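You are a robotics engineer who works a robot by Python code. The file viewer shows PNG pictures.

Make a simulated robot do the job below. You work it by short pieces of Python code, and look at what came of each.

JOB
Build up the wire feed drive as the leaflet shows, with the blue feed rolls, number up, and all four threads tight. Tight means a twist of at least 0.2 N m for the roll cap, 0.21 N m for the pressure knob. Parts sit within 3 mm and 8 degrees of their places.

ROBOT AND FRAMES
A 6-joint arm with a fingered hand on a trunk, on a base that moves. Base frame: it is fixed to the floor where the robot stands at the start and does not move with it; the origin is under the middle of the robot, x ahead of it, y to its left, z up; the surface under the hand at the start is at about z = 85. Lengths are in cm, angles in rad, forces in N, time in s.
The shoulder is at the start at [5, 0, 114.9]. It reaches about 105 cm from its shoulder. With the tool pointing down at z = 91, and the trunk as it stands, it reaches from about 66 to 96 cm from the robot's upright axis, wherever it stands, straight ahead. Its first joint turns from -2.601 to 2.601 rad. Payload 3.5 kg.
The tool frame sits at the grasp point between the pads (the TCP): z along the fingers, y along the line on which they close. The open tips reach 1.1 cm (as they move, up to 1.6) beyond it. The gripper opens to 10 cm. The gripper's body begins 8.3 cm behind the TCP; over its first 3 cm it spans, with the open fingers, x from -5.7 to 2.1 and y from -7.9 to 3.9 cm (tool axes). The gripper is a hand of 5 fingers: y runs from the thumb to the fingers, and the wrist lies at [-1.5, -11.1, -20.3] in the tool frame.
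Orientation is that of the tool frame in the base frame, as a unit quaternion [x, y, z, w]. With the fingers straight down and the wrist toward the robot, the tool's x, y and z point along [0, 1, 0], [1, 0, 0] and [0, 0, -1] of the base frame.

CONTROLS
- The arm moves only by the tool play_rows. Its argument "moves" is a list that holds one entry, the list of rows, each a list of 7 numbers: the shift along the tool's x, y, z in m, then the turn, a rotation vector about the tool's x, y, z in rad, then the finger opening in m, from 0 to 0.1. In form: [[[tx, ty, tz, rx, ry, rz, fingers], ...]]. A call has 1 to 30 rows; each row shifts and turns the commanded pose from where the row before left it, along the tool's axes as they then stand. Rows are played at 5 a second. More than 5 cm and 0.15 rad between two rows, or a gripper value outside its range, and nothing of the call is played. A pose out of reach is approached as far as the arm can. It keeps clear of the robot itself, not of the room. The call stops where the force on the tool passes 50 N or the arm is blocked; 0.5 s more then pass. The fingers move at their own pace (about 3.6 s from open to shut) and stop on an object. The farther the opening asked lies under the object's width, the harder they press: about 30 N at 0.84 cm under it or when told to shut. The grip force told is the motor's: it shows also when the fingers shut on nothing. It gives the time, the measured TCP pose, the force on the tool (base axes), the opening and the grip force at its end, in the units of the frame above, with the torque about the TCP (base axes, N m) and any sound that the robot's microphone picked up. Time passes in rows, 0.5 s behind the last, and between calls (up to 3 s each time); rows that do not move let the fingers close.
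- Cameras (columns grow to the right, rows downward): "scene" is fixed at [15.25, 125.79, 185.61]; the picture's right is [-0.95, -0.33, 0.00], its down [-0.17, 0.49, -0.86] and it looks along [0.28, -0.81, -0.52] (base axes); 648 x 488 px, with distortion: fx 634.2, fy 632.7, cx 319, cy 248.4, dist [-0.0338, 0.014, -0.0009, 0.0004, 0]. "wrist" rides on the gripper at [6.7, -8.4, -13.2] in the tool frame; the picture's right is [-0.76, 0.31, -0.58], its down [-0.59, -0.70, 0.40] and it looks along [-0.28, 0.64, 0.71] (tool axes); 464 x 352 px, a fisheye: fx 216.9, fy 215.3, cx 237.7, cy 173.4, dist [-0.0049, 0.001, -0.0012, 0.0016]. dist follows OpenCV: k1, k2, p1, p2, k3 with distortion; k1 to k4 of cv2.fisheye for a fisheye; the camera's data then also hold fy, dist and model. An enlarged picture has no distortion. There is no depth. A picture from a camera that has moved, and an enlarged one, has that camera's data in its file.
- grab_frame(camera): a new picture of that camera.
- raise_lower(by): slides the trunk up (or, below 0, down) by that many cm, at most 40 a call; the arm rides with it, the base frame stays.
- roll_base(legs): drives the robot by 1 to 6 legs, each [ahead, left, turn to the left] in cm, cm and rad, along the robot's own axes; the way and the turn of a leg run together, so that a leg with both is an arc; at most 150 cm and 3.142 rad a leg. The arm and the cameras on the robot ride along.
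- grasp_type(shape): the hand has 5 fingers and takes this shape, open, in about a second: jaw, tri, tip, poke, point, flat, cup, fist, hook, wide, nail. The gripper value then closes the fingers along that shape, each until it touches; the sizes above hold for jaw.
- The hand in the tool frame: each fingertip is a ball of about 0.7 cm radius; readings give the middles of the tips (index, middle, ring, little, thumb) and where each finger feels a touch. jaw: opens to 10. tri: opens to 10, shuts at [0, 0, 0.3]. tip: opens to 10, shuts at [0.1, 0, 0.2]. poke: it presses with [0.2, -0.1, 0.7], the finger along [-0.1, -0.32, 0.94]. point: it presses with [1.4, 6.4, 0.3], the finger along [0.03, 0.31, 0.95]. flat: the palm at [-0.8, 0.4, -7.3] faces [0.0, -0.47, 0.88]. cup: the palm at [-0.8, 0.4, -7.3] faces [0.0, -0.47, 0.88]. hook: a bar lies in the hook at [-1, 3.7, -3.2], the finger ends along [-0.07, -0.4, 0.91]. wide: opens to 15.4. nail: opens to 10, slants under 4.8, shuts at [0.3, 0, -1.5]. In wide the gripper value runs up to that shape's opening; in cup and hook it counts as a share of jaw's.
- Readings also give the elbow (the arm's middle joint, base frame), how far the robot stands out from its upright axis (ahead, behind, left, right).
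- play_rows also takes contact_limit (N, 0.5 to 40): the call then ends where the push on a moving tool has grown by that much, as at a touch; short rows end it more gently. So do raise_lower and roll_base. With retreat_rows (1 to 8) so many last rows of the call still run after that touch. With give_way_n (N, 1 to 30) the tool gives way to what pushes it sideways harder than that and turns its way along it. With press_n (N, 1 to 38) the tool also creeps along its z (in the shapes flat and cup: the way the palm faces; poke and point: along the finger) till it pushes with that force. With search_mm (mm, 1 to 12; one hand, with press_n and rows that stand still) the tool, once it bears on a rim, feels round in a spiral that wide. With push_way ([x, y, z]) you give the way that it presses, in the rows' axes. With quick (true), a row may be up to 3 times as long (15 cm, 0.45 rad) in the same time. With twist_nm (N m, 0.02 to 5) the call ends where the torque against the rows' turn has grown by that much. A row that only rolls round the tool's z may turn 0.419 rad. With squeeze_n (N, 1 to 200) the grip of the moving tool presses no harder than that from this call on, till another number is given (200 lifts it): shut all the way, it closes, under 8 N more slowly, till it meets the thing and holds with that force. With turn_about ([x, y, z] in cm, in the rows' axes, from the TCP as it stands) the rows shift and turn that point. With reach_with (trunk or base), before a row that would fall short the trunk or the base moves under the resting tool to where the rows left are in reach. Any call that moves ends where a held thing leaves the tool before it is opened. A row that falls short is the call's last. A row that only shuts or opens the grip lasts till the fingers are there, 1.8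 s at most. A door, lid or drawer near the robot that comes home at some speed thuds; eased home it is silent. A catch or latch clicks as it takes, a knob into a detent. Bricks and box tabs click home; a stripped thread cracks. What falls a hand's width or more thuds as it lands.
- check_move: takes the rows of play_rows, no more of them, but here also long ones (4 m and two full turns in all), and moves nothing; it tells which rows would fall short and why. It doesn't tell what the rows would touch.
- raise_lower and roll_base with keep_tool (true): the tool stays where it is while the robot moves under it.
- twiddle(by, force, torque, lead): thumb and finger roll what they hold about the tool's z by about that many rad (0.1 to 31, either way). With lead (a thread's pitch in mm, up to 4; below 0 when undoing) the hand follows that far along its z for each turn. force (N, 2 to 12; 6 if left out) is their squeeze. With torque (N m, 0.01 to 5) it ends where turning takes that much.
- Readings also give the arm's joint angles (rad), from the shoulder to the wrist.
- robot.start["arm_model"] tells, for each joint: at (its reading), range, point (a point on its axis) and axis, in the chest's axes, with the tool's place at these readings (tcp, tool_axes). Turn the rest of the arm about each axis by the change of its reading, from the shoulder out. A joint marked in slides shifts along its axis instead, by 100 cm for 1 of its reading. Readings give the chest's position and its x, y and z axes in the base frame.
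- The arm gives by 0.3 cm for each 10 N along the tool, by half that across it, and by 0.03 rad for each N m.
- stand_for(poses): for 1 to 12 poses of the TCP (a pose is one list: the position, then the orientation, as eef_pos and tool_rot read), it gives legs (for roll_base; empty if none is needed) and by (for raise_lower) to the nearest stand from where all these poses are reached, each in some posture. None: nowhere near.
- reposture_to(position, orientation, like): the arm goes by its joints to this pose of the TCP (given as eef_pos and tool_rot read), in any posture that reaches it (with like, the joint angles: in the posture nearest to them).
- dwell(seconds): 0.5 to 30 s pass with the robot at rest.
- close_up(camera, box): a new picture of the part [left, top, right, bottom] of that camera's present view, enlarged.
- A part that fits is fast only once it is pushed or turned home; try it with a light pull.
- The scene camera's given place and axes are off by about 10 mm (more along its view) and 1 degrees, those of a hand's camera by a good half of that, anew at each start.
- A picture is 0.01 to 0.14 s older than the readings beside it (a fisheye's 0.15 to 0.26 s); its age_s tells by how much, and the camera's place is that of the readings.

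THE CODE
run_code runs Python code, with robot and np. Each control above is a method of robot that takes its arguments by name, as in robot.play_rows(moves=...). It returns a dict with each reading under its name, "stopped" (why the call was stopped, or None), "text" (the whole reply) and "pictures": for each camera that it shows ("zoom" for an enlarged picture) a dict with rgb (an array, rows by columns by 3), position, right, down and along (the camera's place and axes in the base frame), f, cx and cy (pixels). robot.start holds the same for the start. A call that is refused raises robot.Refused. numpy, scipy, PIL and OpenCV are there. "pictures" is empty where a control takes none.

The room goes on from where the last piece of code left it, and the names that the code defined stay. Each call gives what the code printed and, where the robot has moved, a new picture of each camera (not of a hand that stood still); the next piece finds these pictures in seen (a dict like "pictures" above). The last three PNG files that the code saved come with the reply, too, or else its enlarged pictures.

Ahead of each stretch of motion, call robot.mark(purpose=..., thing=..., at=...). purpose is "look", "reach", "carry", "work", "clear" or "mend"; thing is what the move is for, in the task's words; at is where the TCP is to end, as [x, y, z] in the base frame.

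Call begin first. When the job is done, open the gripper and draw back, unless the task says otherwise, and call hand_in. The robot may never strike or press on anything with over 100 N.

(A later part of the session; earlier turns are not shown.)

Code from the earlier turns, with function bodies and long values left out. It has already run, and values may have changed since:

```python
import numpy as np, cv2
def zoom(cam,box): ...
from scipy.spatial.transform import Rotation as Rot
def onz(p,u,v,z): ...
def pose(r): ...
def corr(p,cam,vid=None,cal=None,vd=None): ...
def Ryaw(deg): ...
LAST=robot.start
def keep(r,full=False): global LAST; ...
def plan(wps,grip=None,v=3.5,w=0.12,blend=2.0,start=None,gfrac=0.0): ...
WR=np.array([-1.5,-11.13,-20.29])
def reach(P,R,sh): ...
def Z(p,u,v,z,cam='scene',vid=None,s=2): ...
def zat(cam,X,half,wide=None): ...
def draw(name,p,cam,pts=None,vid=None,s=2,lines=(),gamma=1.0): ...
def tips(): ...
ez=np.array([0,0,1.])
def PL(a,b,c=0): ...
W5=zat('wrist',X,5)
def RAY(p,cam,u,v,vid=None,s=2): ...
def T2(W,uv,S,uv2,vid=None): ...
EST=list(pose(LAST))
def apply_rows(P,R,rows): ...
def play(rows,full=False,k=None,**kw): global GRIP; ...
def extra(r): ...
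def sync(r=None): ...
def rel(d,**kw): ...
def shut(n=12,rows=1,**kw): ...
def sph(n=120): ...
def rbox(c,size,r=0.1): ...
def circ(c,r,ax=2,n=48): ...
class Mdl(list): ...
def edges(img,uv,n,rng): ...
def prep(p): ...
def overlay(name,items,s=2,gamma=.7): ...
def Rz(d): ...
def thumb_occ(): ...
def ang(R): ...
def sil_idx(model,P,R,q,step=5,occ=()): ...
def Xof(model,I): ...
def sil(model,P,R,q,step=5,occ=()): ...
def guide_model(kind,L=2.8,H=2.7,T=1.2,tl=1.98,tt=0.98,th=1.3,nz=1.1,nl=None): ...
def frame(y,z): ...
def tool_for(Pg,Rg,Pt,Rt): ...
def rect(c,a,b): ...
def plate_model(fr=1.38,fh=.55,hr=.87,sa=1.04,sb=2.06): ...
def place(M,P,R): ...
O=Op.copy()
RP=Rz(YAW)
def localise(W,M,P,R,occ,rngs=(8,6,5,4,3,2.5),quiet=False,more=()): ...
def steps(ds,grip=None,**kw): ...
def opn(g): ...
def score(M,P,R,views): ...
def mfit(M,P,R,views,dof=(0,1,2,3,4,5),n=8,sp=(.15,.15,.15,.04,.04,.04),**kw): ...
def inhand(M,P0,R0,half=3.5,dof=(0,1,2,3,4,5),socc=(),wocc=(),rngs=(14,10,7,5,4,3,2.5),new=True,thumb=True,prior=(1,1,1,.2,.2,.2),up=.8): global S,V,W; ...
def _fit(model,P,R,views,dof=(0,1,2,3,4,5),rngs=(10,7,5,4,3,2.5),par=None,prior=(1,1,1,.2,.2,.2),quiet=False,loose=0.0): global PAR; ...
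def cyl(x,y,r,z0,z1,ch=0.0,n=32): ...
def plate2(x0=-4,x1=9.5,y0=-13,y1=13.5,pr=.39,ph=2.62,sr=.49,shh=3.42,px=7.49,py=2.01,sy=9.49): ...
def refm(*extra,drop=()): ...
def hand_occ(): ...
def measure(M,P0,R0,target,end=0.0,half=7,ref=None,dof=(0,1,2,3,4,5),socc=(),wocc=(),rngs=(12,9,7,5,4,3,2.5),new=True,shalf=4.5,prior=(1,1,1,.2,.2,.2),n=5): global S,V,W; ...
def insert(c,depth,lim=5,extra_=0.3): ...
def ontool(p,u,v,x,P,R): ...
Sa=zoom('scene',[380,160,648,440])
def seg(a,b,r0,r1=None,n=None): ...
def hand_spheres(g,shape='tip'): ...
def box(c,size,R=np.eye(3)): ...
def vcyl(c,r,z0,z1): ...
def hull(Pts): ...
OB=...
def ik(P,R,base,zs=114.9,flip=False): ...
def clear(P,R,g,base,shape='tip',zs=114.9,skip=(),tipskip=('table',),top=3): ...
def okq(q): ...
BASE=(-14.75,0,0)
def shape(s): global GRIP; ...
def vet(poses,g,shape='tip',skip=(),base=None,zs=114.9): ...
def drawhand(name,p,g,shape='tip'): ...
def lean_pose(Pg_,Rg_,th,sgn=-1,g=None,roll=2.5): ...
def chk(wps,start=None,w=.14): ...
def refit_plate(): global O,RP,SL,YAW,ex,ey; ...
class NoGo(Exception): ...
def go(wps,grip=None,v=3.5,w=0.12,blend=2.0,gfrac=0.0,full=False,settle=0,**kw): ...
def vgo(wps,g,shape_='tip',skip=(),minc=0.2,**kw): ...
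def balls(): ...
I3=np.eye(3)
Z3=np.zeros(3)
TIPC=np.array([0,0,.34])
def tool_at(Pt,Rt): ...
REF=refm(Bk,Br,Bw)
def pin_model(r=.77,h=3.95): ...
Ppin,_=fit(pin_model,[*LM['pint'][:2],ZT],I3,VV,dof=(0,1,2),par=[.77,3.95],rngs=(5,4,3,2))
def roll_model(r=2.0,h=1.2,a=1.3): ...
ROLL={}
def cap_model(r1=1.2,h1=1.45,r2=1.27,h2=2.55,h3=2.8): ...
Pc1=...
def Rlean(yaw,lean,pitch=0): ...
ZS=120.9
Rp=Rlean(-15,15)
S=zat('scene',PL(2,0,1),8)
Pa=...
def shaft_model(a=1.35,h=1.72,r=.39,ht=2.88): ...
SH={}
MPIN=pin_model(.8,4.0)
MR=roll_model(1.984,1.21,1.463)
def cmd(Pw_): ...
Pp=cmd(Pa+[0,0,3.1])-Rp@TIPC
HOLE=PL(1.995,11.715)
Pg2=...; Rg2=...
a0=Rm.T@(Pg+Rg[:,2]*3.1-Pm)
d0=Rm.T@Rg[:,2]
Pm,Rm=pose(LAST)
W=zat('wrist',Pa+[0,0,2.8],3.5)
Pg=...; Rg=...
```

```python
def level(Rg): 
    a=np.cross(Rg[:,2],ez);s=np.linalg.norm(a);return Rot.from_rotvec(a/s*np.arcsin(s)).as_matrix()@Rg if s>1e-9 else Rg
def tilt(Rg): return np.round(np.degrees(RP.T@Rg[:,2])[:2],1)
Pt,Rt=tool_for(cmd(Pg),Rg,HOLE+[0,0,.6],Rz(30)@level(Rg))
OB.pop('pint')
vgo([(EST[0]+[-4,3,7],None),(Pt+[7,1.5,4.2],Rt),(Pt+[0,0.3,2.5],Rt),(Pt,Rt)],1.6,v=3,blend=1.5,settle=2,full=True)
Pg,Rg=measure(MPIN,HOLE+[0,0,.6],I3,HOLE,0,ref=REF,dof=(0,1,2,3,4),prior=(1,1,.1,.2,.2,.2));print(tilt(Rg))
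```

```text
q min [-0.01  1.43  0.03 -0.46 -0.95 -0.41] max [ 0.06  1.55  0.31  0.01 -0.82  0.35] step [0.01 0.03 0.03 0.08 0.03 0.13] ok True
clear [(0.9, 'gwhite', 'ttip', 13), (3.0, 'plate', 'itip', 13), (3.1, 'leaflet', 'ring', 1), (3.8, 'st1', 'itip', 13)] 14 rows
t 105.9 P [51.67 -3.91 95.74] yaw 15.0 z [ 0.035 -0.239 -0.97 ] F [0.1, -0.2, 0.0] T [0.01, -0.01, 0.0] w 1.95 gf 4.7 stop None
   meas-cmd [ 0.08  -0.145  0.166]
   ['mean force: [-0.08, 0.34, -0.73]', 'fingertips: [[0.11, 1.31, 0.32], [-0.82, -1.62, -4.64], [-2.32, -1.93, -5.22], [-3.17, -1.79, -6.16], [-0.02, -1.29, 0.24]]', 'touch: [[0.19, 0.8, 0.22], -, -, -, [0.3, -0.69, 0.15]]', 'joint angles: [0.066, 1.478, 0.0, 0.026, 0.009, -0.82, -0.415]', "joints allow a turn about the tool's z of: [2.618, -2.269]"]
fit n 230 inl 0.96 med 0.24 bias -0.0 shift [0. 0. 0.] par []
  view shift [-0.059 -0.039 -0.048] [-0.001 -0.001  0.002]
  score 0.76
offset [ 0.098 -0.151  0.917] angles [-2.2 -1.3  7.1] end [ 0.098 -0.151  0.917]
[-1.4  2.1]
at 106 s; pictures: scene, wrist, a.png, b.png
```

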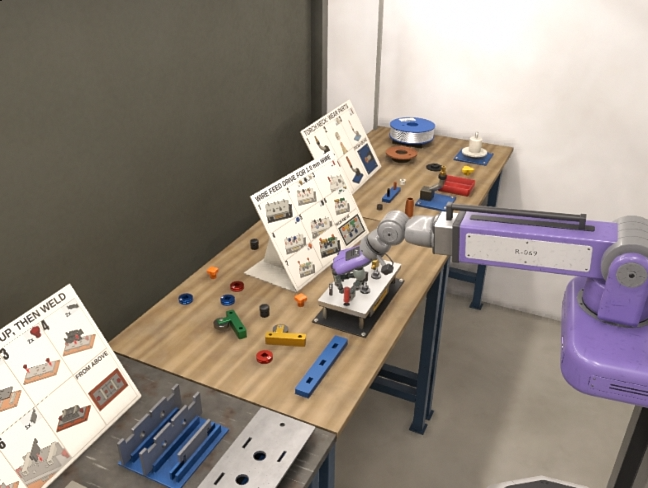

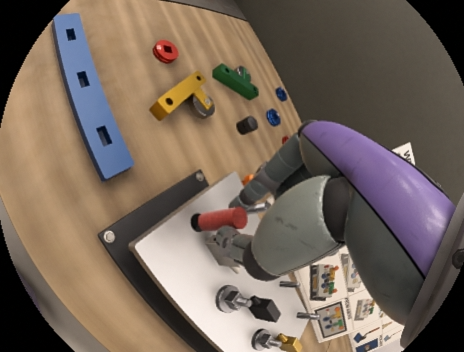

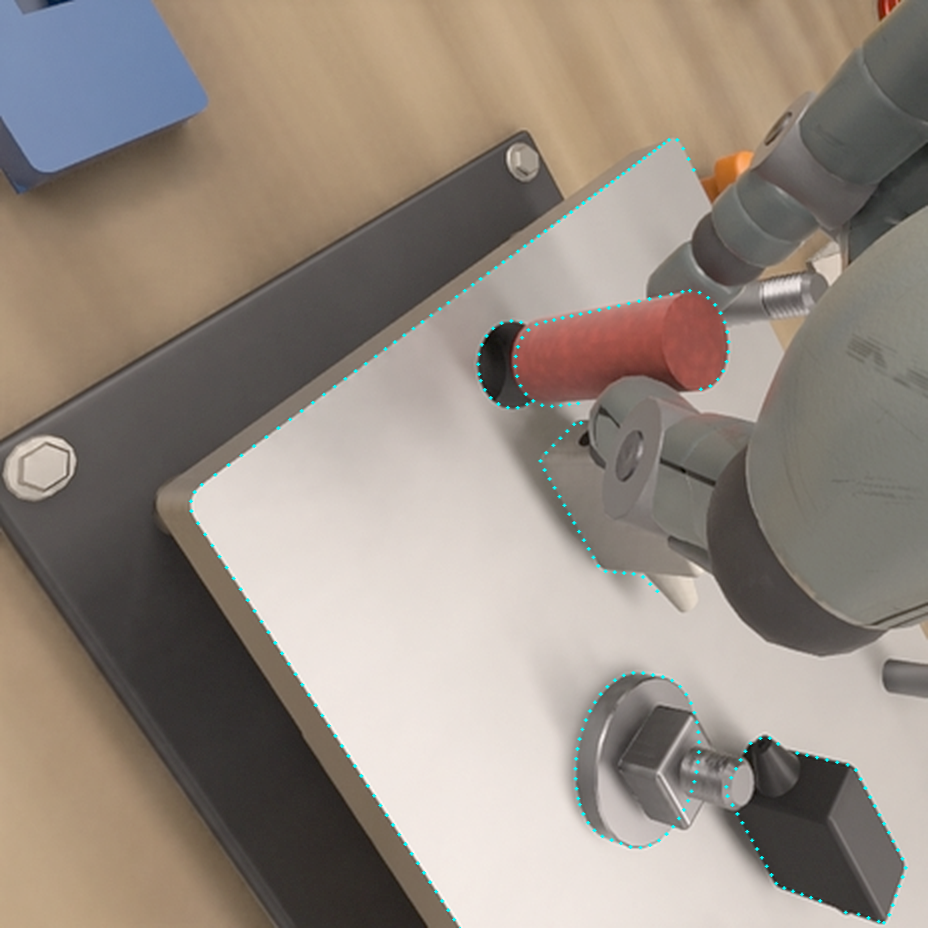

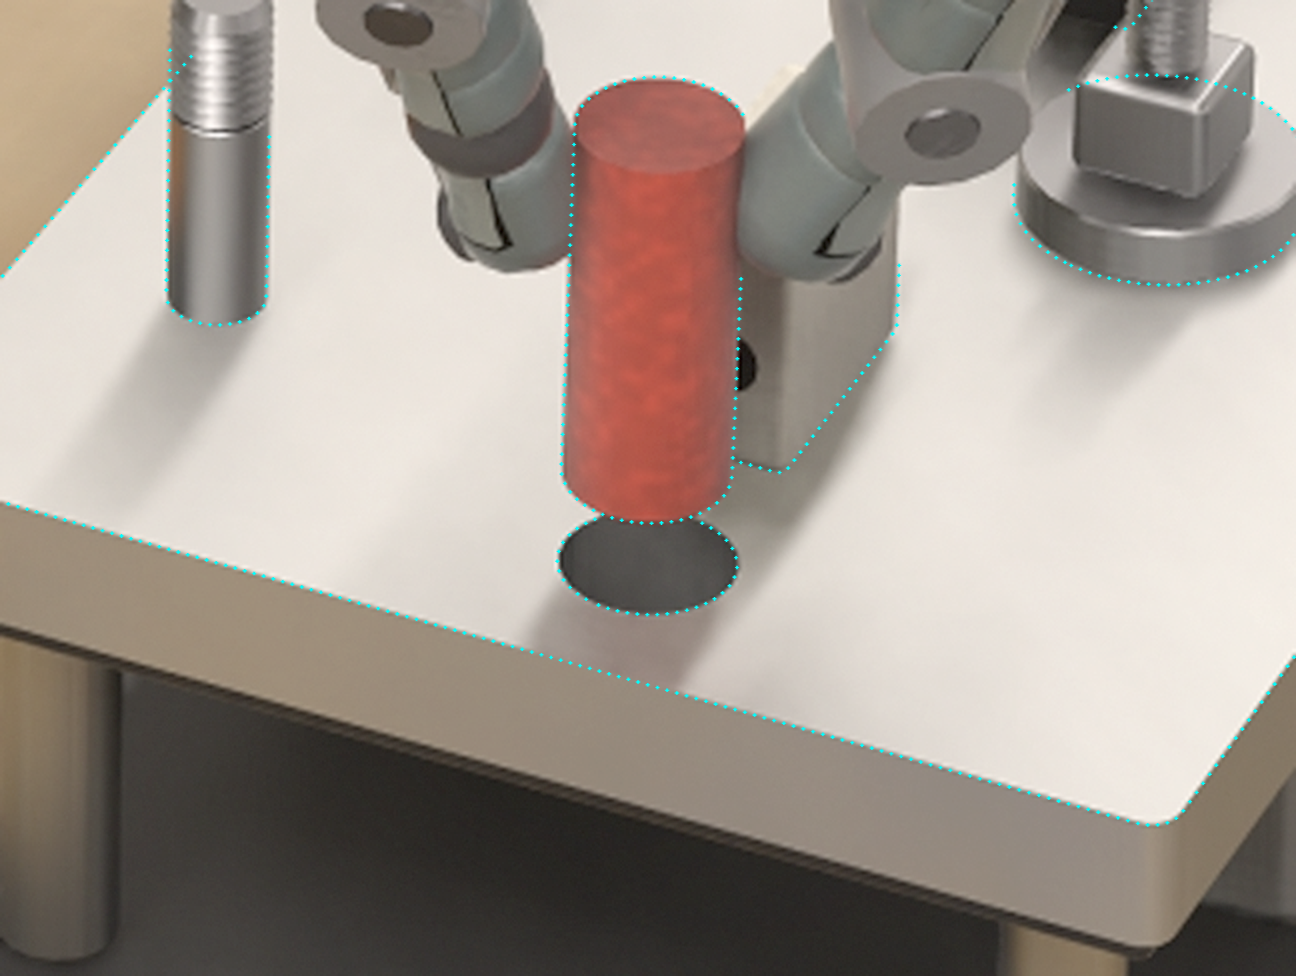

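```python
go([tool_for(Pg,Rg,HOLE+[0,0,.2],level(Rg))],v=.4,w=.04,k=0,settle=2)
Pg,Rg=measure(MPIN,HOLE+[0,0,.2],I3,HOLE,0,ref=REF,dof=(0,1,2,3,4),prior=(1,1,.1,.05,.05,.2),half=6);print(tilt(Rg))
c=HOLE-Pg
if np.hypot(*c[:2])<.15 and abs(tilt(Rg)).max()<2.5:
    z0=LAST['eef_pos'][2];insert(c,Pg[2]-O[2]+1.3,lim=3,extra_=0.4);d=z0-LAST['eef_pos'][2];print('went',d,'from',Pg[2]-O[2])
    S=zat('scene',HOLE+[0,0,1],4.5);W=zat('wrist',HOLE+[0,0,1],5)
    M=[cyl(0,0,.8,0,4-(d-(Pg[2]-O[2])))];overlay('a.png',[(corr(W,'wrist'),[(M,HOLE,I3,[])])]);overlay('b.png',[(corr(S,'scene'),[(M,HOLE,I3,[])])])
```

```text
t 107.2 P [51.6  -4.   94.97] yaw 15.1 z [ 0.015 -0.199 -0.98 ] F [-0.7, 1.4, -0.7] T [0.01, -0.03, 0.01] w 1.89 gf 4.6 stop None
   meas-cmd [ 0.    -0.228  0.062]
fit n 181 inl 0.96 med 0.23 bias -0.0 shift [0. 0. 0.] par []
  view shift [ 0.054  0.011 -0.004] [-0.002  0.     0.   ]
  score 0.72
offset [-0.075 -0.046  0.294] angles [1.  0.4 7.1] end [-0.075 -0.046  0.294]
[ 0.4 -1. ]
t 110.2 P [51.55 -3.84 93.46] yaw 15.1 z [ 0.015 -0.199 -0.98 ] F [0.4, 0.3, 1.1] T [-0.03, -0.02, -0.02] w 1.9 gf 5.4 stop stopped in row 12: the force on the tool changed by as much as was asked; the commanded pose now lies on the row's line, as far along as the tool got
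   meas-cmd [-0.121 -0.101  0.546]
   ['fingertips: [[0.11, 1.31, 0.32], [-0.8, -1.48, -4.65], [-2.32, -1.93, -5.22], [-3.17, -1.79, -6.16], [0.0, -1.32, 0.29]]', 'touch: [[0.18, 0.77, 0.27], -, -, -, [0.23, -0.77, 0.21]]', 'joint angles: [0.082, 1.44, 0.0, 0.033, 0.065, -0.805, -0.443]', "joints allow a turn about the tool's z of: [2.793, -2.269]", "stopped in row 12: the force on the tool changed by as much as was asked; the commanded pose now lies on the row's line, as far along as the tool got"]
went 1.5100000000000051 from 0.29413974254548236
at 110 s; pictures: scene, wrist, a.png, b.png
```

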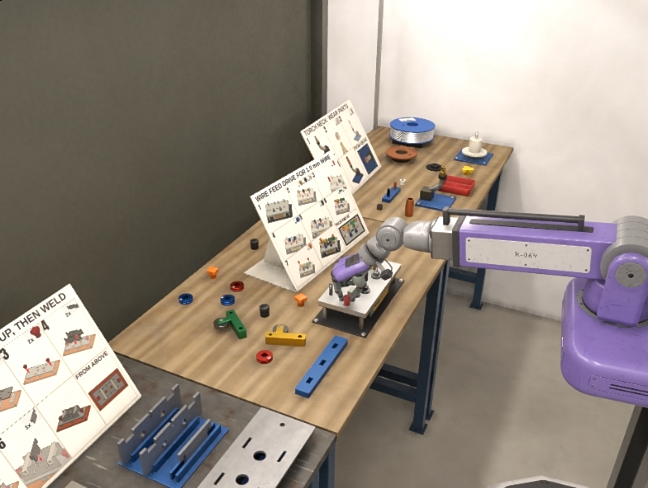

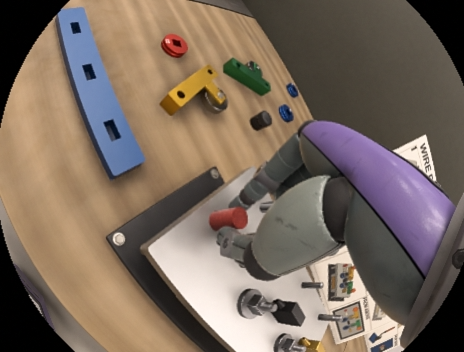

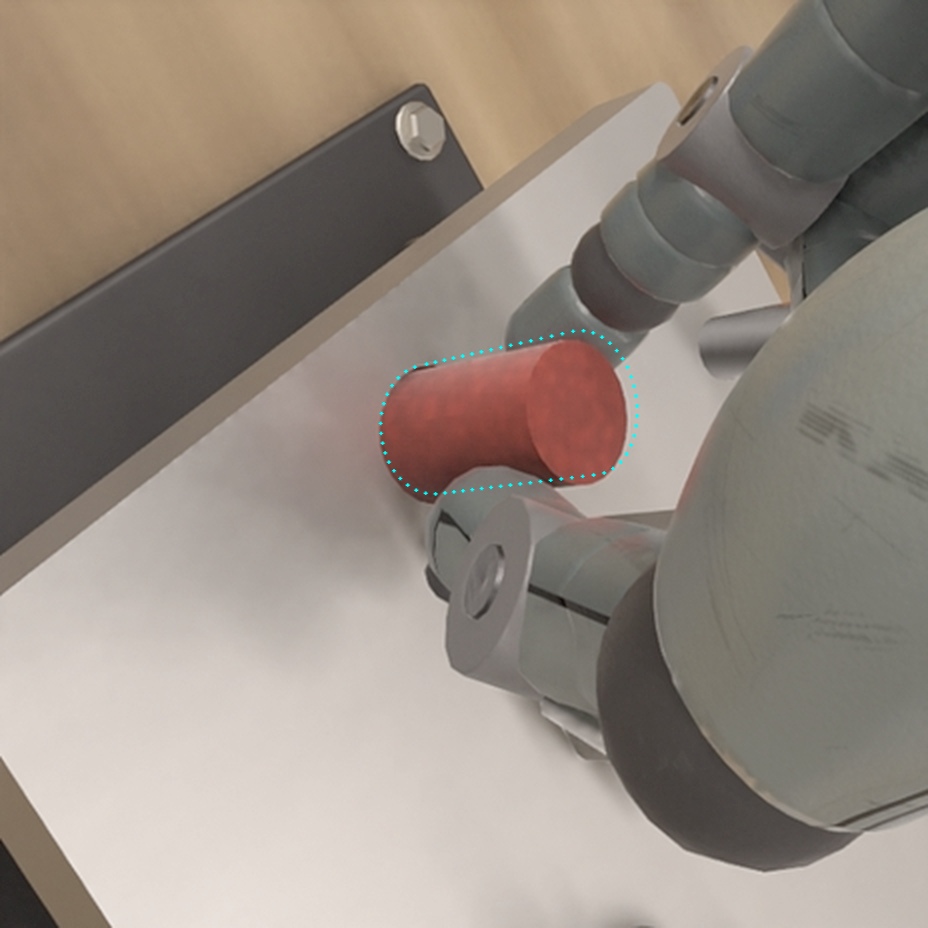

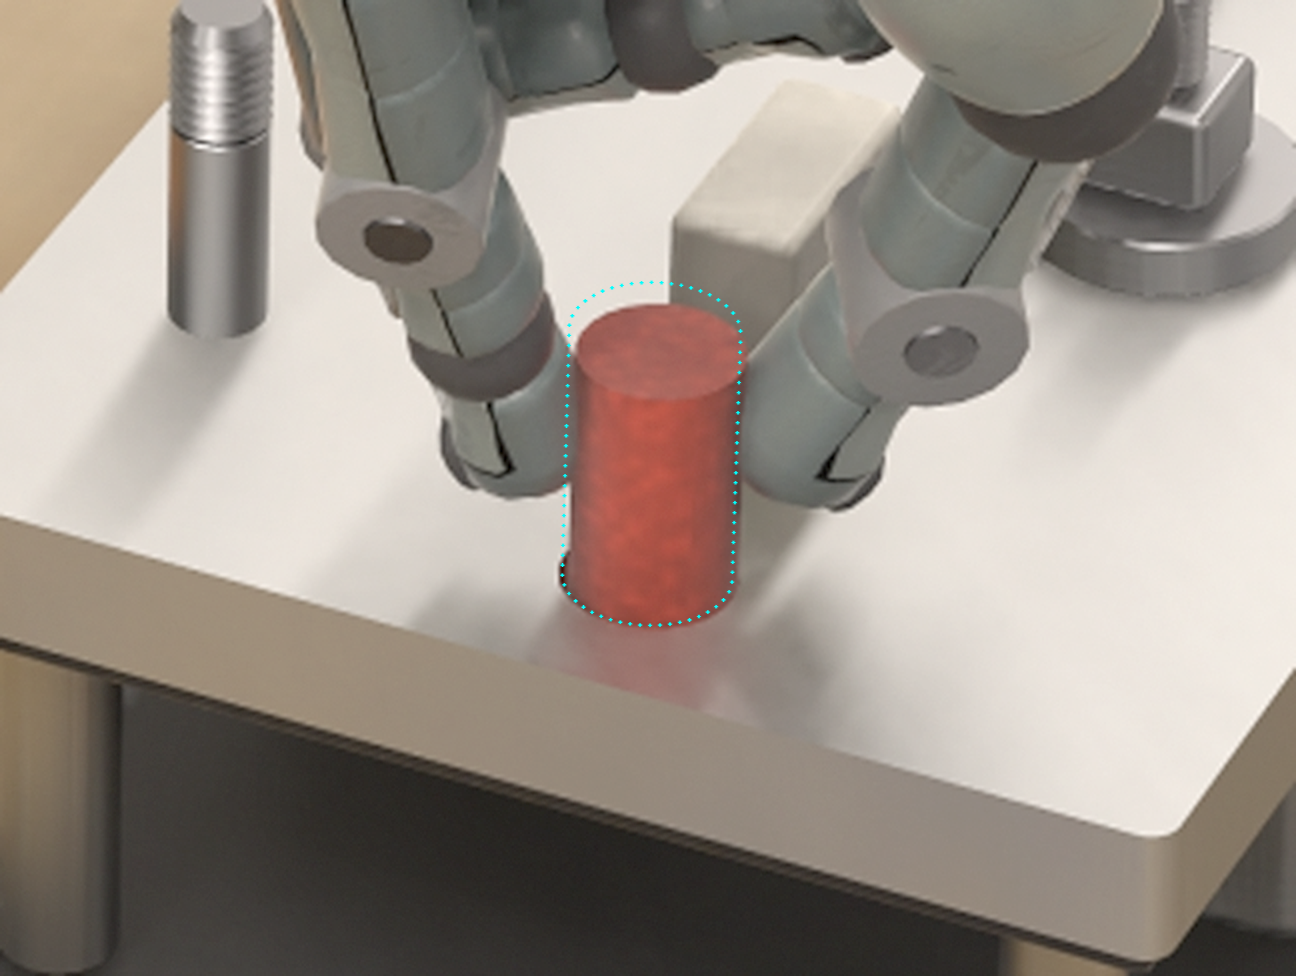

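```python
M=Mdl([circ([0,0,0],.845),circ([0,0,-1.4],.845)]);M.flat=(0,1)
overlay('a.png',[(corr(W5,'wrist','w5'),[(M,HOLE,I3,[])])],gamma=.5)
OB['pin']=vcyl(HOLE,.8,O[2],O[2]+2.6)
print('right leg foot',Z(Sa,490,930,0),Z(Sa,528,885,0),'edge',Z(Sa,210,945,85),Z(Sa,625,268,85))
Sc=zoom('scene',[280,300,648,488]);draw('b.png',Sc,'scene',gamma=.6)
def selfc(P,R,base,zs):
    q,sh=ik(P,R,base,zs);w=np.array(P)+R@WR;d=(w-sh)/np.linalg.norm(w-sh);s_=np.cross(ez,d);s_/=np.linalg.norm(s_)
    l=np.array(hand_spheres(3)['cam'][:2]);X=l[:,:3]@R.T+P
    return float((box(w-d*28,[40,9.5,10.5],np.array([d,s_,np.cross(d,s_)]).T)(X)-l[:,3]).min())
print('self at the earlier stop',selfc(np.array([53.66,-10.23,99.91]),Ryaw(59.5),BASE,114.9))
OB['cap1']=vcyl(Pc1,1.33,85,87.8)
res=[]
for bx,by in((10,25),(10,10),(14,0),(17,-5),(17,-15)):
  for zs in(108,120.9):
    best=[]
    for yw in range(-150,31,15):
      for ln in(-45,-35,-25,25,35,45,55):
        for pt in(0,-12):
            R_=Rlean(yw,ln);R_=Rot.from_rotvec(Ryaw(yw)[:,0]*np.radians(pt)).as_matrix()@R_;P_=Pc1+[0,0,2.0]-R_@TIPC;q=ik(P_,R_,(bx,by,0),zs)[0]
            if not okq(q): continue
            c=clear(P_,R_,4,(bx,by,0),zs=zs,skip=('cap1','blue1t','blue2t','cap2t'),top=2)
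            best.append((c[0][0],yw,ln,pt,round(selfc(P_,R_,(bx,by,0),zs),1),c,q.round(2)))
    best.sort(key=lambda a:-a[0]);print(bx,by,zs)
    for b in best[:3]: print('   ',b)
```

```text
right leg foot [ 35.492 -57.173   0.   ] [ 32.662 -65.606  -0.   ] edge [42.209 33.414 85.   ] [ 30.479 -61.619  85.   ]
self at the earlier stop -2.3713558891240583
10 25 108
    (0.7, -30, 45, -12, 11.1, [(0.7, 'leaflet', 'arm'), (1.7, 'table', 'thumb')], array([ 0.51,  1.47,  0.33, -1.02, -0.74,  0.34]))
    (0.2, -15, 55, -12, 11.2, [(0.2, 'leaflet', 'arm'), (1.0, 'red1t', 'cam')], array([ 0.53,  1.44,  0.3 , -1.14, -0.52,  0.24]))
    (0.1, -15, 55, 0, 9.4, [(0.1, 'leaflet', 'arm'), (2.0, 'table', 'index')], array([ 0.52,  1.47,  0.32, -0.9 , -0.66, -0.11]))
10 25 120.9
    (0.1, -15, 55, -12, 12.3, [(0.1, 'leaflet', 'arm'), (1.0, 'red1t', 'cam')], array([ 0.53,  1.28,  0.33, -1.42, -0.48,  0.56]))
    (-2.7, -15, 45, -12, 11.4, [(-2.7, 'leaflet', 'arm'), (0.2, 'fin', 'flange')], array([ 0.56,  1.31,  0.32, -1.04, -0.4 ,  0.3 ]))
    (-2.8, -105, -45, -12, 14.6, [(-2.8, 'fin', 'palm'), (-2.4, 'leaflet', 'arm')], array([ 0.56,  1.28,  0.31, -1.21, -0.57,  2.3 ]))
10 10 108
    (1.1, -30, 55, -12, 11.6, [(1.1, 'leaflet', 'arm'), (1.3, 'table', 'cam')], array([ 0.3 ,  1.43,  0.28, -1.27, -0.98,  0.5 ]))
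    (0.8, -45, 45, -12, 11.8, [(0.8, 'leaflet', 'arm'), (1.2, 'knob1t', 'cam')], array([ 0.3 ,  1.47,  0.31, -1.13, -1.16,  0.61]))
    (0.5, -30, 55, 0, 9.7, [(0.5, 'leaflet', 'arm'), (1.7, 'wall', 'palm')], array([ 0.31,  1.47,  0.3 , -1.08, -1.06,  0.24]))
10 10 120.9
    (1.1, -30, 55, -12, 12.7, [(1.1, 'leaflet', 'arm'), (1.3, 'table', 'cam')], array([ 0.3 ,  1.27,  0.31, -1.38, -0.94,  0.7 ]))
    (0.4, -30, 55, 0, 11.0, [(0.4, 'leaflet', 'arm'), (1.7, 'wall', 'palm')], array([ 0.31,  1.31,  0.33, -1.17, -0.99,  0.41]))
    (-0.4, -120, -35, -12, 15.3, [(-0.4, 'fin', 'ring'), (-0.2, 'leaflet', 'arm')], array([ 0.32,  1.31,  0.3 , -1.09, -1.13,  2.34]))
14 0 108
    (-0.1, -150, -45, -12, 11.9, [(-0.1, 'wall', 'cam'), (0.2, 'fin', 'palm')], array([ 0.16,  1.44,  0.3 , -1.1 , -1.7 ,  2.65]))
    (-0.1, -45, 55, 0, 9.8, [(-0.1, 'leaflet', 'arm'), (0.4, 'wall', 'palm')], array([ 0.18,  1.47,  0.29, -1.1 , -1.4 ,  0.43]))
    (-0.1, -30, 55, -12, 11.7, [(-0.1, 'leaflet', 'arm'), (1.3, 'table', 'cam')], array([ 0.18,  1.42,  0.22, -1.28, -1.09,  0.56]))
14 0 120.9
    (-0.1, -150, -45, -12, 11.3, [(-0.1, 'wall', 'cam'), (0.2, 'fin', 'palm')], array([ 0.16,  1.28,  0.32, -1.09, -1.63,  2.79]))
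    (-0.1, -60, 45, -12, 12.9, [(-0.1, 'leaflet', 'arm'), (0.3, 'wall', 'cam')], array([ 0.18,  1.31,  0.32, -1.15, -1.43,  0.93]))
    (-0.1, -30, 55, -12, 12.9, [(-0.1, 'leaflet', 'arm'), (1.3, 'table', 'cam')], array([ 0.18,  1.25,  0.25, -1.37, -1.04,  0.75]))
17 -5 108
    (-0.3, -150, -45, -12, 11.5, [(-0.3, 'leaflet', 'arm'), (-0.1, 'wall', 'cam')], array([ 0.1 ,  1.44,  0.26, -1.09, -1.75,  2.68]))
    (-0.9, -135, -45, -12, 13.1, [(-0.9, 'fin', 'palm'), (-0.6, 'leaflet', 'arm')], array([ 0.11,  1.43,  0.21, -1.13, -1.51,  2.58]))
    (-0.9, -60, 55, -12, 10.6, [(-0.9, 'wall', 'wrist'), (-0.6, 'leaflet', 'arm')], array([ 0.11,  1.44,  0.29, -1.23, -1.65,  0.73]))
17 -5 120.9
    (-0.2, -150, -45, -12, 10.9, [(-0.2, 'leaflet', 'arm'), (-0.1, 'wall', 'cam')], array([ 0.1 ,  1.27,  0.29, -1.07, -1.67,  2.83]))
    (-0.8, -30, 55, -12, 13.0, [(-0.8, 'leaflet', 'arm'), (1.3, 'table', 'cam')], array([ 0.11,  1.23,  0.21, -1.37, -1.1 ,  0.79]))
    (-0.9, -135, -45, -12, 12.3, [(-0.9, 'fin', 'palm'), (-0.5, 'leaflet', 'arm')], array([ 0.11,  1.25,  0.24, -1.15, -1.44,  2.74]))
17 -15 108
    (-2.1, -60, 45, -12, 11.4, [(-2.1, 'leaflet', 'arm'), (0.3, 'wall', 'cam')], array([-0.02,  1.46,  0.26, -1.11, -1.67,  0.87]))
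    (-2.1, -60, 55, -12, 10.2, [(-2.1, 'leaflet', 'arm'), (-0.9, 'wall', 'wrist')], array([-0.03,  1.43,  0.29, -1.2 , -1.77,  0.78]))
    (-2.2, -150, -45, 0, 10.4, [(-2.2, 'leaflet', 'arm'), (-0.4, 'fin', 'palm')], array([-0.02,  1.47,  0.23, -0.93, -1.76,  2.86]))
17 -15 120.9
    (-2.1, -60, 55, -12, 11.4, [(-2.1, 'leaflet', 'arm'), (-0.9, 'wall', 'wrist')], array([-0.03,  1.27,  0.31, -1.18, -1.71,  0.93]))
    (-2.1, -45, 55, -12, 12.3, [(-2.1, 'leaflet', 'arm'), (-1.6, 'knob1t', 'cam')], array([-0.04,  1.25,  0.26, -1.25, -1.49,  0.87]))
    (-2.2, -60, 25, -12, 14.5, [(-2.2, 'leaflet', 'arm'), (2.0, 'table', 'thumb')], array([ 0.02,  1.32,  0.22, -0.98, -1.34,  1.18]))
at 110 s; pictures: a.png, b.png
```

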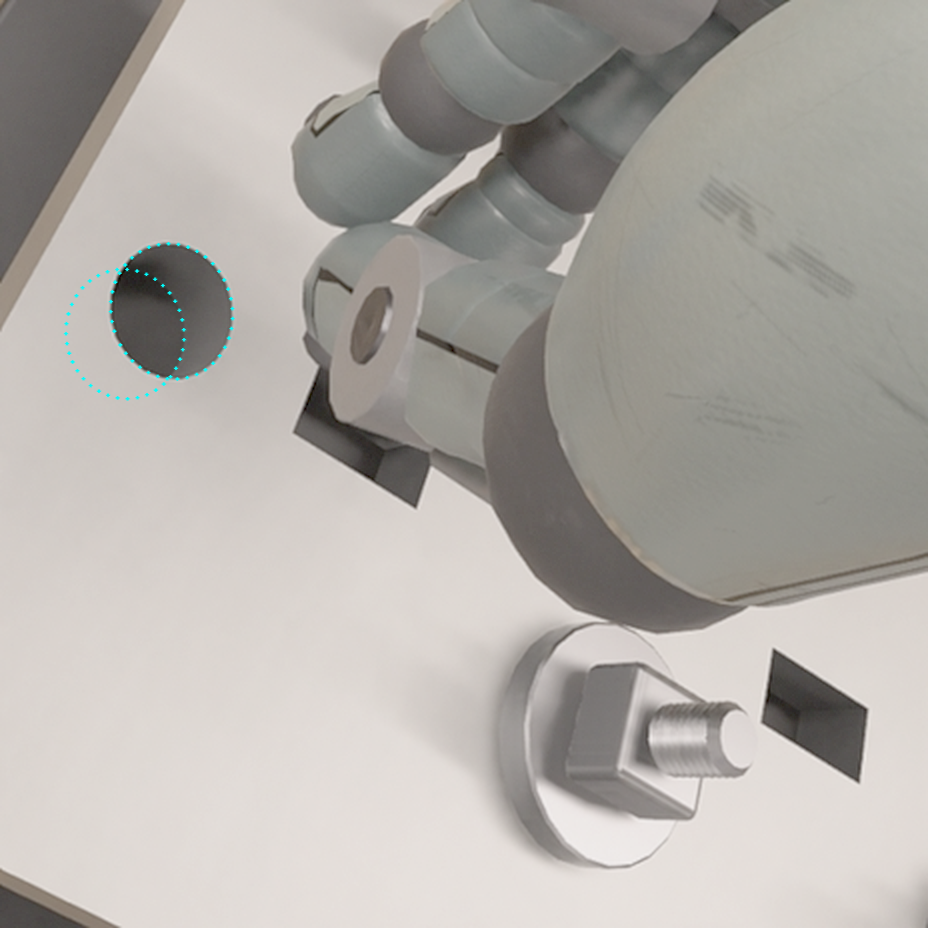

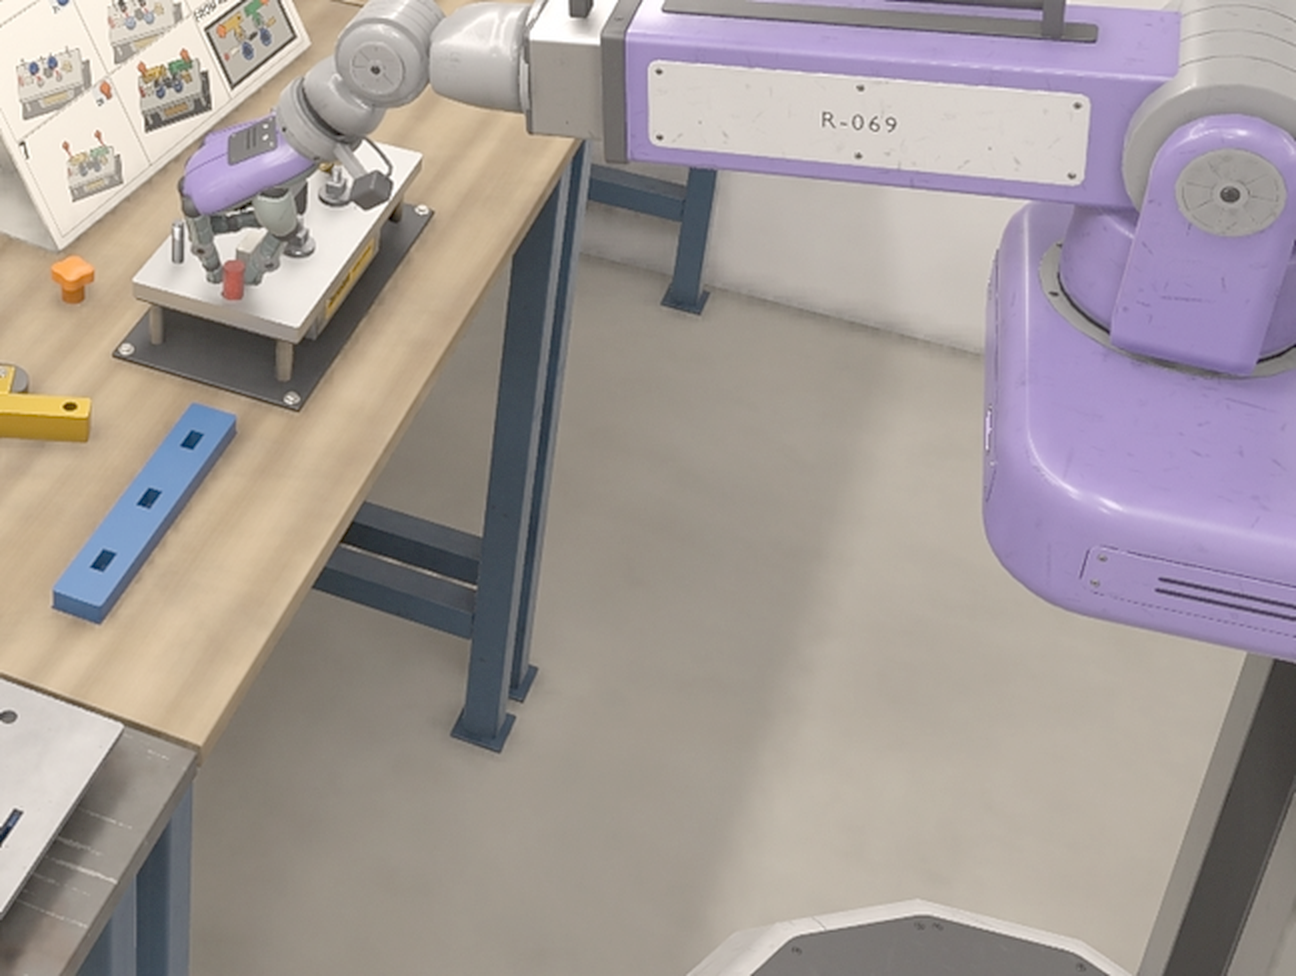

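```python
b1,b2=ROLL['blue1t'][0],ROLL['blue2t'][0]
out=[]
for bx in range(0,11,1):
  for by in range(20,46,2):
    for zs in(112,115,120.9):
      for dy in(0,10):
        T=[(b1+[0,0,1.1],-26.2+dy),(b1+[0,0,8],-26.2+dy),(b2+[0,0,1.1],1.3+dy),(SH['sh1']+[0,0,1.5],-7+dy),(SH['sh1']+[0,0,7],-7+dy),(SH['sh1']+[0,0,4],-25+dy),(SH['sh2']+[0,0,1.5],-7+dy)]
        Q=np.array([ik(p,Ryaw(y),(bx,by,0),zs)[0] for p,y in T]);m=min(Q[:,2].min(),.3316-Q[:,2].max())
        out.append((round(m*100,1),bx,by,zs,dy,round(min(selfc(p,Ryaw(y),(bx,by,0),zs) for p,y in T),1)))
out.sort(reverse=True)
for bx in(4,6,7,8,9): print([o for o in out if o[1]==bx and o[5]>-1][:2],[o for o in out if o[1]==bx and o[3]>120 and o[5]>-1][:2])
```

```text
[(np.float64(-0.5), 4, 30, 112, 0, 0.5), (np.float64(-0.7), 4, 28, 115, 10, -0.7)] [(np.float64(-1.2), 4, 28, 120.9, 10, 0.0), (np.float64(-1.6), 4, 30, 120.9, 0, 1.3)]
[(np.float64(0.2), 6, 32, 112, 0, 0.1), (np.float64(0.1), 6, 32, 115, 0, 0.3)] [(np.float64(0.0), 6, 30, 120.9, 10, -0.3), (np.float64(-0.4), 6, 32, 120.9, 0, 0.9)]
[(np.float64(0.9), 7, 34, 112, 0, -0.2), (np.float64(0.6), 7, 34, 115, 0, 0.0)] [(np.float64(0.2), 7, 32, 120.9, 10, -0.6), (np.float64(-0.2), 7, 34, 120.9, 0, 0.6)]
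[(np.float64(1.0), 8, 36, 112, 0, -0.4), (np.float64(0.8), 8, 36, 115, 0, -0.2)] [(np.float64(0.7), 8, 34, 120.9, 0, 0.5), (np.float64(0.7), 8, 32, 120.9, 10, -0.7)]
[(np.float64(1.9), 9, 36, 112, 0, -0.6), (np.float64(1.7), 9, 36, 115, 0, -0.3)] [(np.float64(1.3), 9, 34, 120.9, 10, -0.9), (np.float64(0.8), 9, 36, 120.9, 0, 0.3)]
at 110 s; pictures: none, as the robot has not moved
```

```python
q=corr(robot.start['pictures']['scene'],'scene')
c0=onz(q,143,395,85.3);c1=onz(q,72,284,111.6);c2=onz(q,60,470,85.3);print(c0,c1,c2)
u=(c2-c0)/np.linalg.norm(c2-c0);OB['leaflet2']=box((c0+c1)/2+u*21,[1,42,30],frame(u,c1-c0))
OB['jig']=box(onz(q,175,445,88),[22,26,9],RP);print(onz(q,175,445,88))
robot.mark(purpose='clear',thing='red pin',at=list(EST[0]+[0,0,5]))
opn(2.8)
go([(EST[0]+[0,0,2.5],None),(EST[0]+[0,-2,5.5],Ryaw(5))],v=2,blend=1,grip=5.4,gfrac=.7)
def base_now(): c=LAST['chest position'];return (c[0],c[1],LAST['robot x, y, heading'][2]),c[2]
def roll_to(x,y,h=0.0,g=5,skip=()):
    global BASE,ZS
    b,zs=base_now();d=np.array([x-b[0],y-b[1],0]);P,R=pose(LAST)
    C=sorted(c for t in np.linspace(0,1,15) for c in clear(P+d*t,R,g,(b[0]+d[0]*t,b[1]+d[1]*t,b[2]),LAST['shape'],zs,skip=skip));print('roll clear',C[:2])
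    if C[0][0]<1.5: raise NoGo('clearance')
    l=Rot.from_euler('z',-b[2]).as_matrix()@d
    sync(robot.roll_base(legs=[[float(l[0]),float(l[1]),0.0]]));print(LAST['robot x, y, heading'],LAST['chest position'],LAST['stands out']);BASE,ZS=base_now()
robot.mark(purpose='reach',thing='blue feed roll',at=list(b2+[0,0,1.15]))
roll_to(7.5,31)
```

```text
[87.251 37.389 85.3  ] [101.475  36.149 111.6  ] [91.101 61.457 85.3  ]
[71.318 50.143 88.   ]
t 111.5 P [51.55 -3.84 93.43] yaw 15.1 z [ 0.015 -0.199 -0.98 ] F [-0.9, -0.1, -1.4] T [0.01, -0.02, 0.01] w 2.53 gf 0.1 stop None
   meas-cmd [ 0.    0.   -0.03]
t 113.1 P [51.43 -5.77 98.9 ] yaw 4.8 z [ 0.003  0.    -1.   ] F [0.3, 0.3, -0.4] T [0.06, 0.03, -0.02] w 5.79 gf 0.1 stop None
   meas-cmd [-0.12   0.07  -0.057]
roll clear [(3.4, 'st1', 'itip'), (3.8, 'pin', 'ttip')]
t 115.6 P [73.39 26.69 99.  ] yaw 5.5 z [ 0.006  0.    -1.   ] F [-0.3, 0.5, 0.2] T [0.01, 0.0, -0.02] w 5.79 gf 0.1 stop None
   ['fingertips: [[-0.06, 3.47, 0.35], [-0.82, -1.25, -3.2], [-2.41, -1.64, -4.07], [-3.37, -1.64, -4.94], [0.01, -3.38, 0.3]]', 'joint angles: [0.162, 1.539, 0.0, 0.028, 0.187, -0.913, -0.314]']
[7.24, 31.87, 0.013] [7.26, 31.87, 120.73] [70.5, 33.4, 31.0, 31.0]
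at 116 s; pictures: scene, wrist
```

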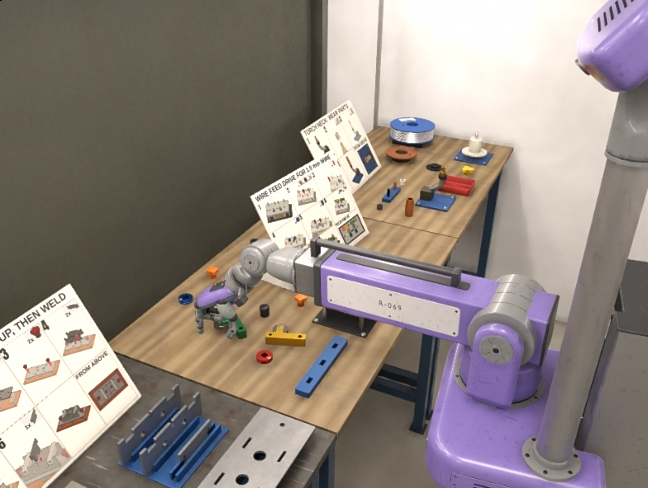

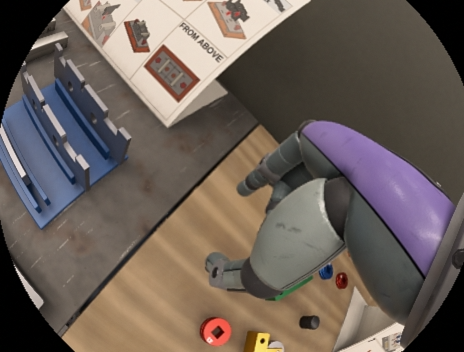

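```python
def yawR(R): return np.degrees(np.arctan2(R[1,0],R[0,0]))
def see_roll(P0,R0,name='a'):
    global W
    W=zat('wrist',P0+[0,0,1],4.5)
    P_,R_=mfit(MR,P0,R0,[(corr(W,'wrist'),thumb_occ())],dof=(0,1,2,5),prior=(.5,.5,.1,1,1,.05),sp=(.2,.2,.02,0,0,.02),n=6,rngs=(14,10,7,5,3,2))
    print('seen',P_-P0,yawR(R_));overlay(name+'.png',[(corr(W,'wrist'),[(MR,P_,R_,[]),(balls(),Z3,I3,[])])],gamma=.6);return P_,R_
Rr=Ryaw(1.3)
vgo([(b2+[-1,2,7],Rr),(b2+[0,0,3.2],Rr)],5.6,settle=2)
Pa,Ra=see_roll(b2,Rz(1.3))
Sarm=zoom('scene',[200,200,480,400]);Parm=pose(LAST);draw('b.png',Sarm,'scene',dict(w=Parm[0]+Parm[1]@WR,el=LAST['elbow']))
```

```text
q min [ 0.19  1.4   0.03  0.2  -0.91 -0.74] max [ 0.54  1.54  0.25  0.42 -0.88 -0.34] step [0.05 0.02 0.03 0.03 0.02 0.05] ok True
clear [(1.5, 'blue2t', 'ttip', 11), (3.5, 'table', 'index', 11), (4.4, 'garm', 'ttip', 8), (5.4, 'gbolt', 'ttip', 7)] 12 rows
t 119.1 P [85.87 -2.89 88.14] yaw 1.3 z [-0.003 -0.003 -1.   ] F [0.5, -0.2, -0.7] T [0.0, 0.02, -0.02] w 5.79 gf 0.1 stop None
   meas-cmd [ 0.2    0.028 -0.059]
  score 0.95
seen [0.001 0.083 0.085] 1.3086825556181376
at 119 s; pictures: scene, wrist, a.png, b.png
```

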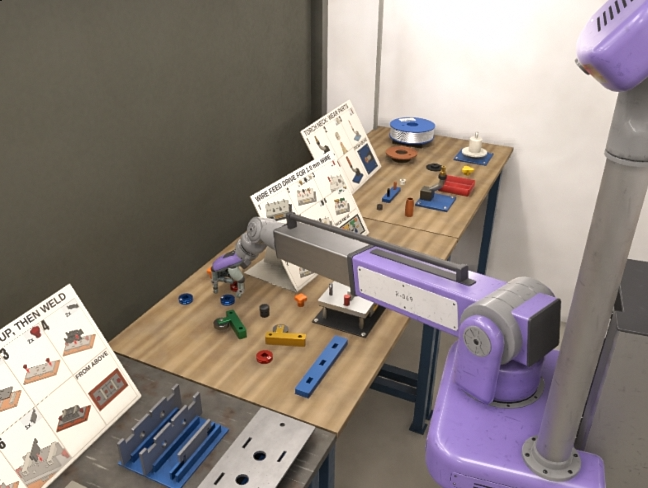

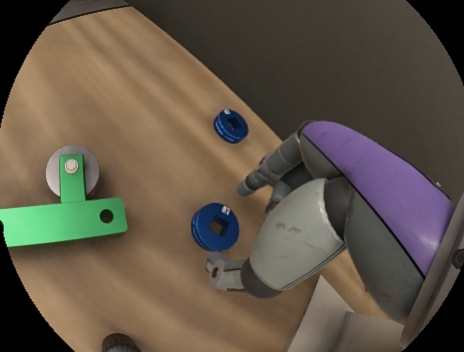

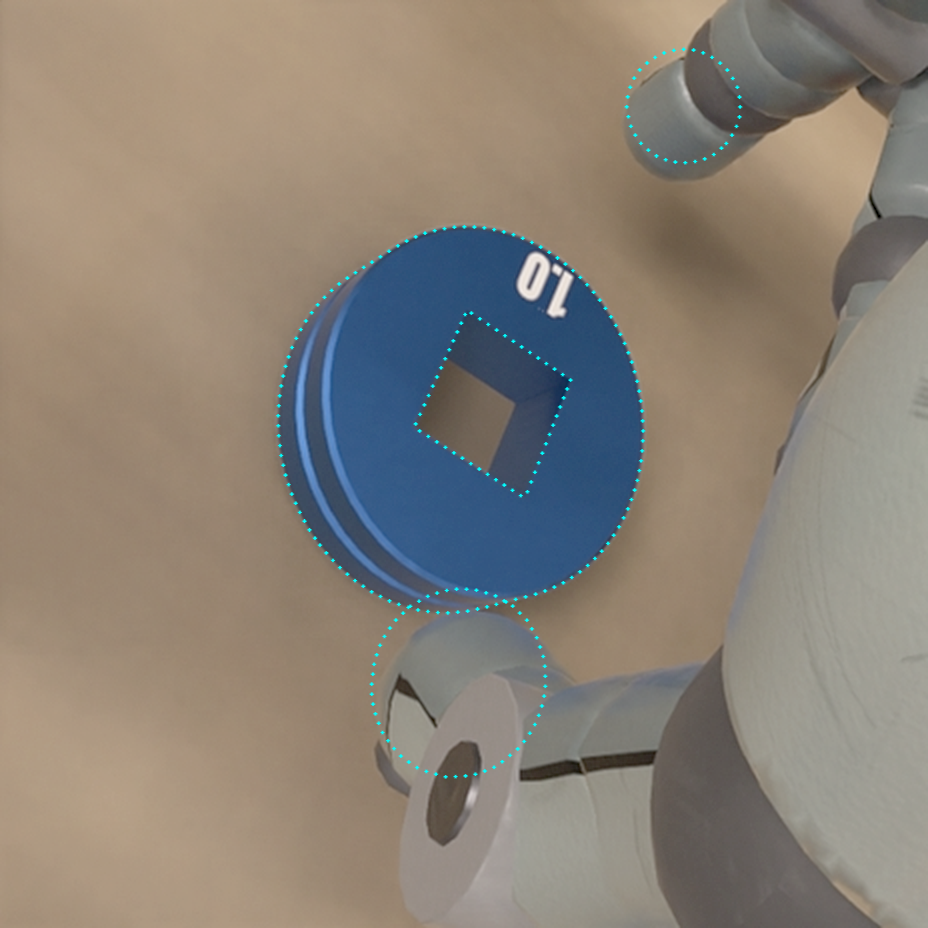

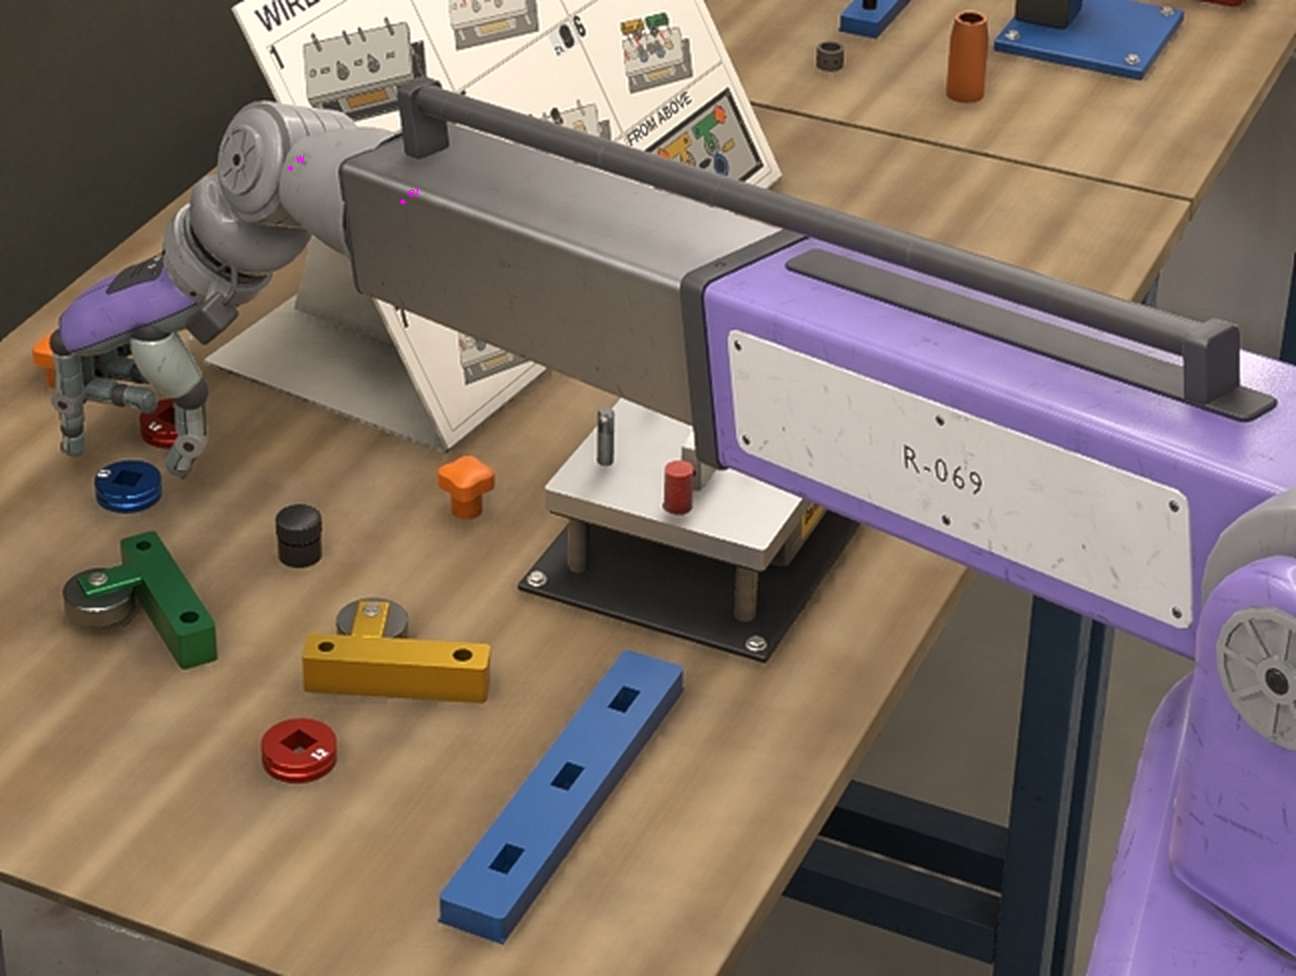

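```python
TIPC=np.array([-.08,-.05,.34])
def grab_roll(Pa,Rr):
    P_=cmd(Pa+[0,0,.8])-Rr@TIPC
    go([(P_+[0,0,1.2],Rr),(P_+[0,0,.3],Rr)],v=1,blend=.4,grip=5.0)
    steps([[0,0,-.1]]*4,contact_limit=2,full=True)
    shut(8)
    rel([0,0,.8],v=.4,full=True,settle=1)
def roll_inhand(P0,R0,name='a'):
    global W
    W=zat('wrist',P0+[0,0,1],4);Pm,Rm=pose(LAST)
    P_,R_=mfit(MR,P0,R0,[(corr(W,'wrist'),thumb_occ())],prior=(.3,.3,.1,.1,.1,.1),sp=(.1,.1,.05,.02,.02,.02),n=5,rngs=(10,7,5,3,2))
    print('in tool',Rm.T@(P_-Pm),'tilt',tilt(R_),'yaw',yawR(R_));overlay(name+'.png',[(corr(W,'wrist'),[(MR,P_,R_,[]),(balls(),Z3,I3,[])])],gamma=.6);return P_,R_
grab_roll(Pa,Rr)
Pg,Rg=roll_inhand(Pa+[0,0,.8],Ra)
S=zat('scene',b2+[0,0,1.5],4);overlay('b.png',[(corr(S,'scene'),[(MR,b2+[0,0,.8],Ra,[])])])
```

```text
t 120.6 P [85.54 -2.86 86.51] yaw 1.3 z [-0.003 -0.003 -1.   ] F [-0.6, 0.6, 0.4] T [0.0, 0.02, 0.01] w 5.05 gf 0.1 stop None
   meas-cmd [-0.039 -0.087 -0.057]
t 122.3 P [85.64 -2.75 86.14] yaw 1.3 z [-0.003 -0.003 -1.   ] F [-0.4, 0.5, 2.5] T [0.01, 0.04, 0.06] w 5.4 gf 0.0 stop stopped in row 4: the force on the tool changed by as much as was asked; the commanded pose now lies on the row's line, as far along as the tool got
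   meas-cmd [ 0.065  0.032 -0.021]
   ['fingertips: [[0.02, 3.2, 0.43], [-0.84, -1.16, -3.25], [-2.41, -1.64, -4.07], [-3.3, -1.52, -4.84], [-0.01, -3.34, 0.31]]', 'touch: [-, -, -, -, [0.36, -3.53, 1.22]]', 'joint angles: [0.538, 1.377, 0.0, 0.257, 0.428, -0.855, -0.747]', "joints allow a turn about the tool's z of: [1.92, -0.698]", "stopped in row 4: the force on the tool changed by as much as was asked; the commanded pose now lies on the row's line, as far along as the tool got"]
t 124.8 P [85.67 -2.75 86.17] yaw 1.3 z [-0.003 -0.003 -1.   ] F [0.5, -0.4, 1.1] T [0.06, 0.04, 0.0] w 3.71 gf 8.5 stop None
   meas-cmd [0.03 0.   0.03]
   ['mean force: [-0.13, 0.1, 1.27]', 'fingertips: [[0.03, 2.5, 0.4], [-0.87, -1.52, -4.33], [-2.29, -1.9, -5.07], [-3.08, -1.79, -5.89], [-0.02, -2.45, 0.18]]', 'touch: [[-0.03, 2.06, 0.46], -, -, -, [-0.04, -2.03, 0.35]]', 'joint angles: [0.536, 1.377, 0.0, 0.257, 0.426, -0.853, -0.747]', "joints allow a turn about the tool's z of: [1.92, -0.698]"]
t 126.0 P [85.58 -2.75 87.01] yaw 1.3 z [-0.003 -0.003 -1.   ] F [0.1, 0.0, -0.9] T [-0.01, 0.03, 0.04] w 3.68 gf 7.8 stop None
   meas-cmd [-0.063  0.     0.067]
   ['fingertips: [[0.03, 2.5, 0.4], [-0.84, -1.54, -4.91], [-2.23, -1.9, -5.49], [-3.24, -1.67, -6.21], [-0.02, -2.45, 0.18]]', 'touch: [[0.03, 2.04, 0.38], -, -, -, [-0.04, -1.82, 0.22]]', 'joint angles: [0.536, 1.388, 0.0, 0.253, 0.424, -0.862, -0.742]', "joints allow a turn about the tool's z of: [1.92, -0.698]"]
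  score 0.90
in tool [-0.104  0.014  1.001] tilt [-1.1  0.1] yaw 1.3559090263554552
at 126 s; pictures: scene, wrist, a.png, b.png
```

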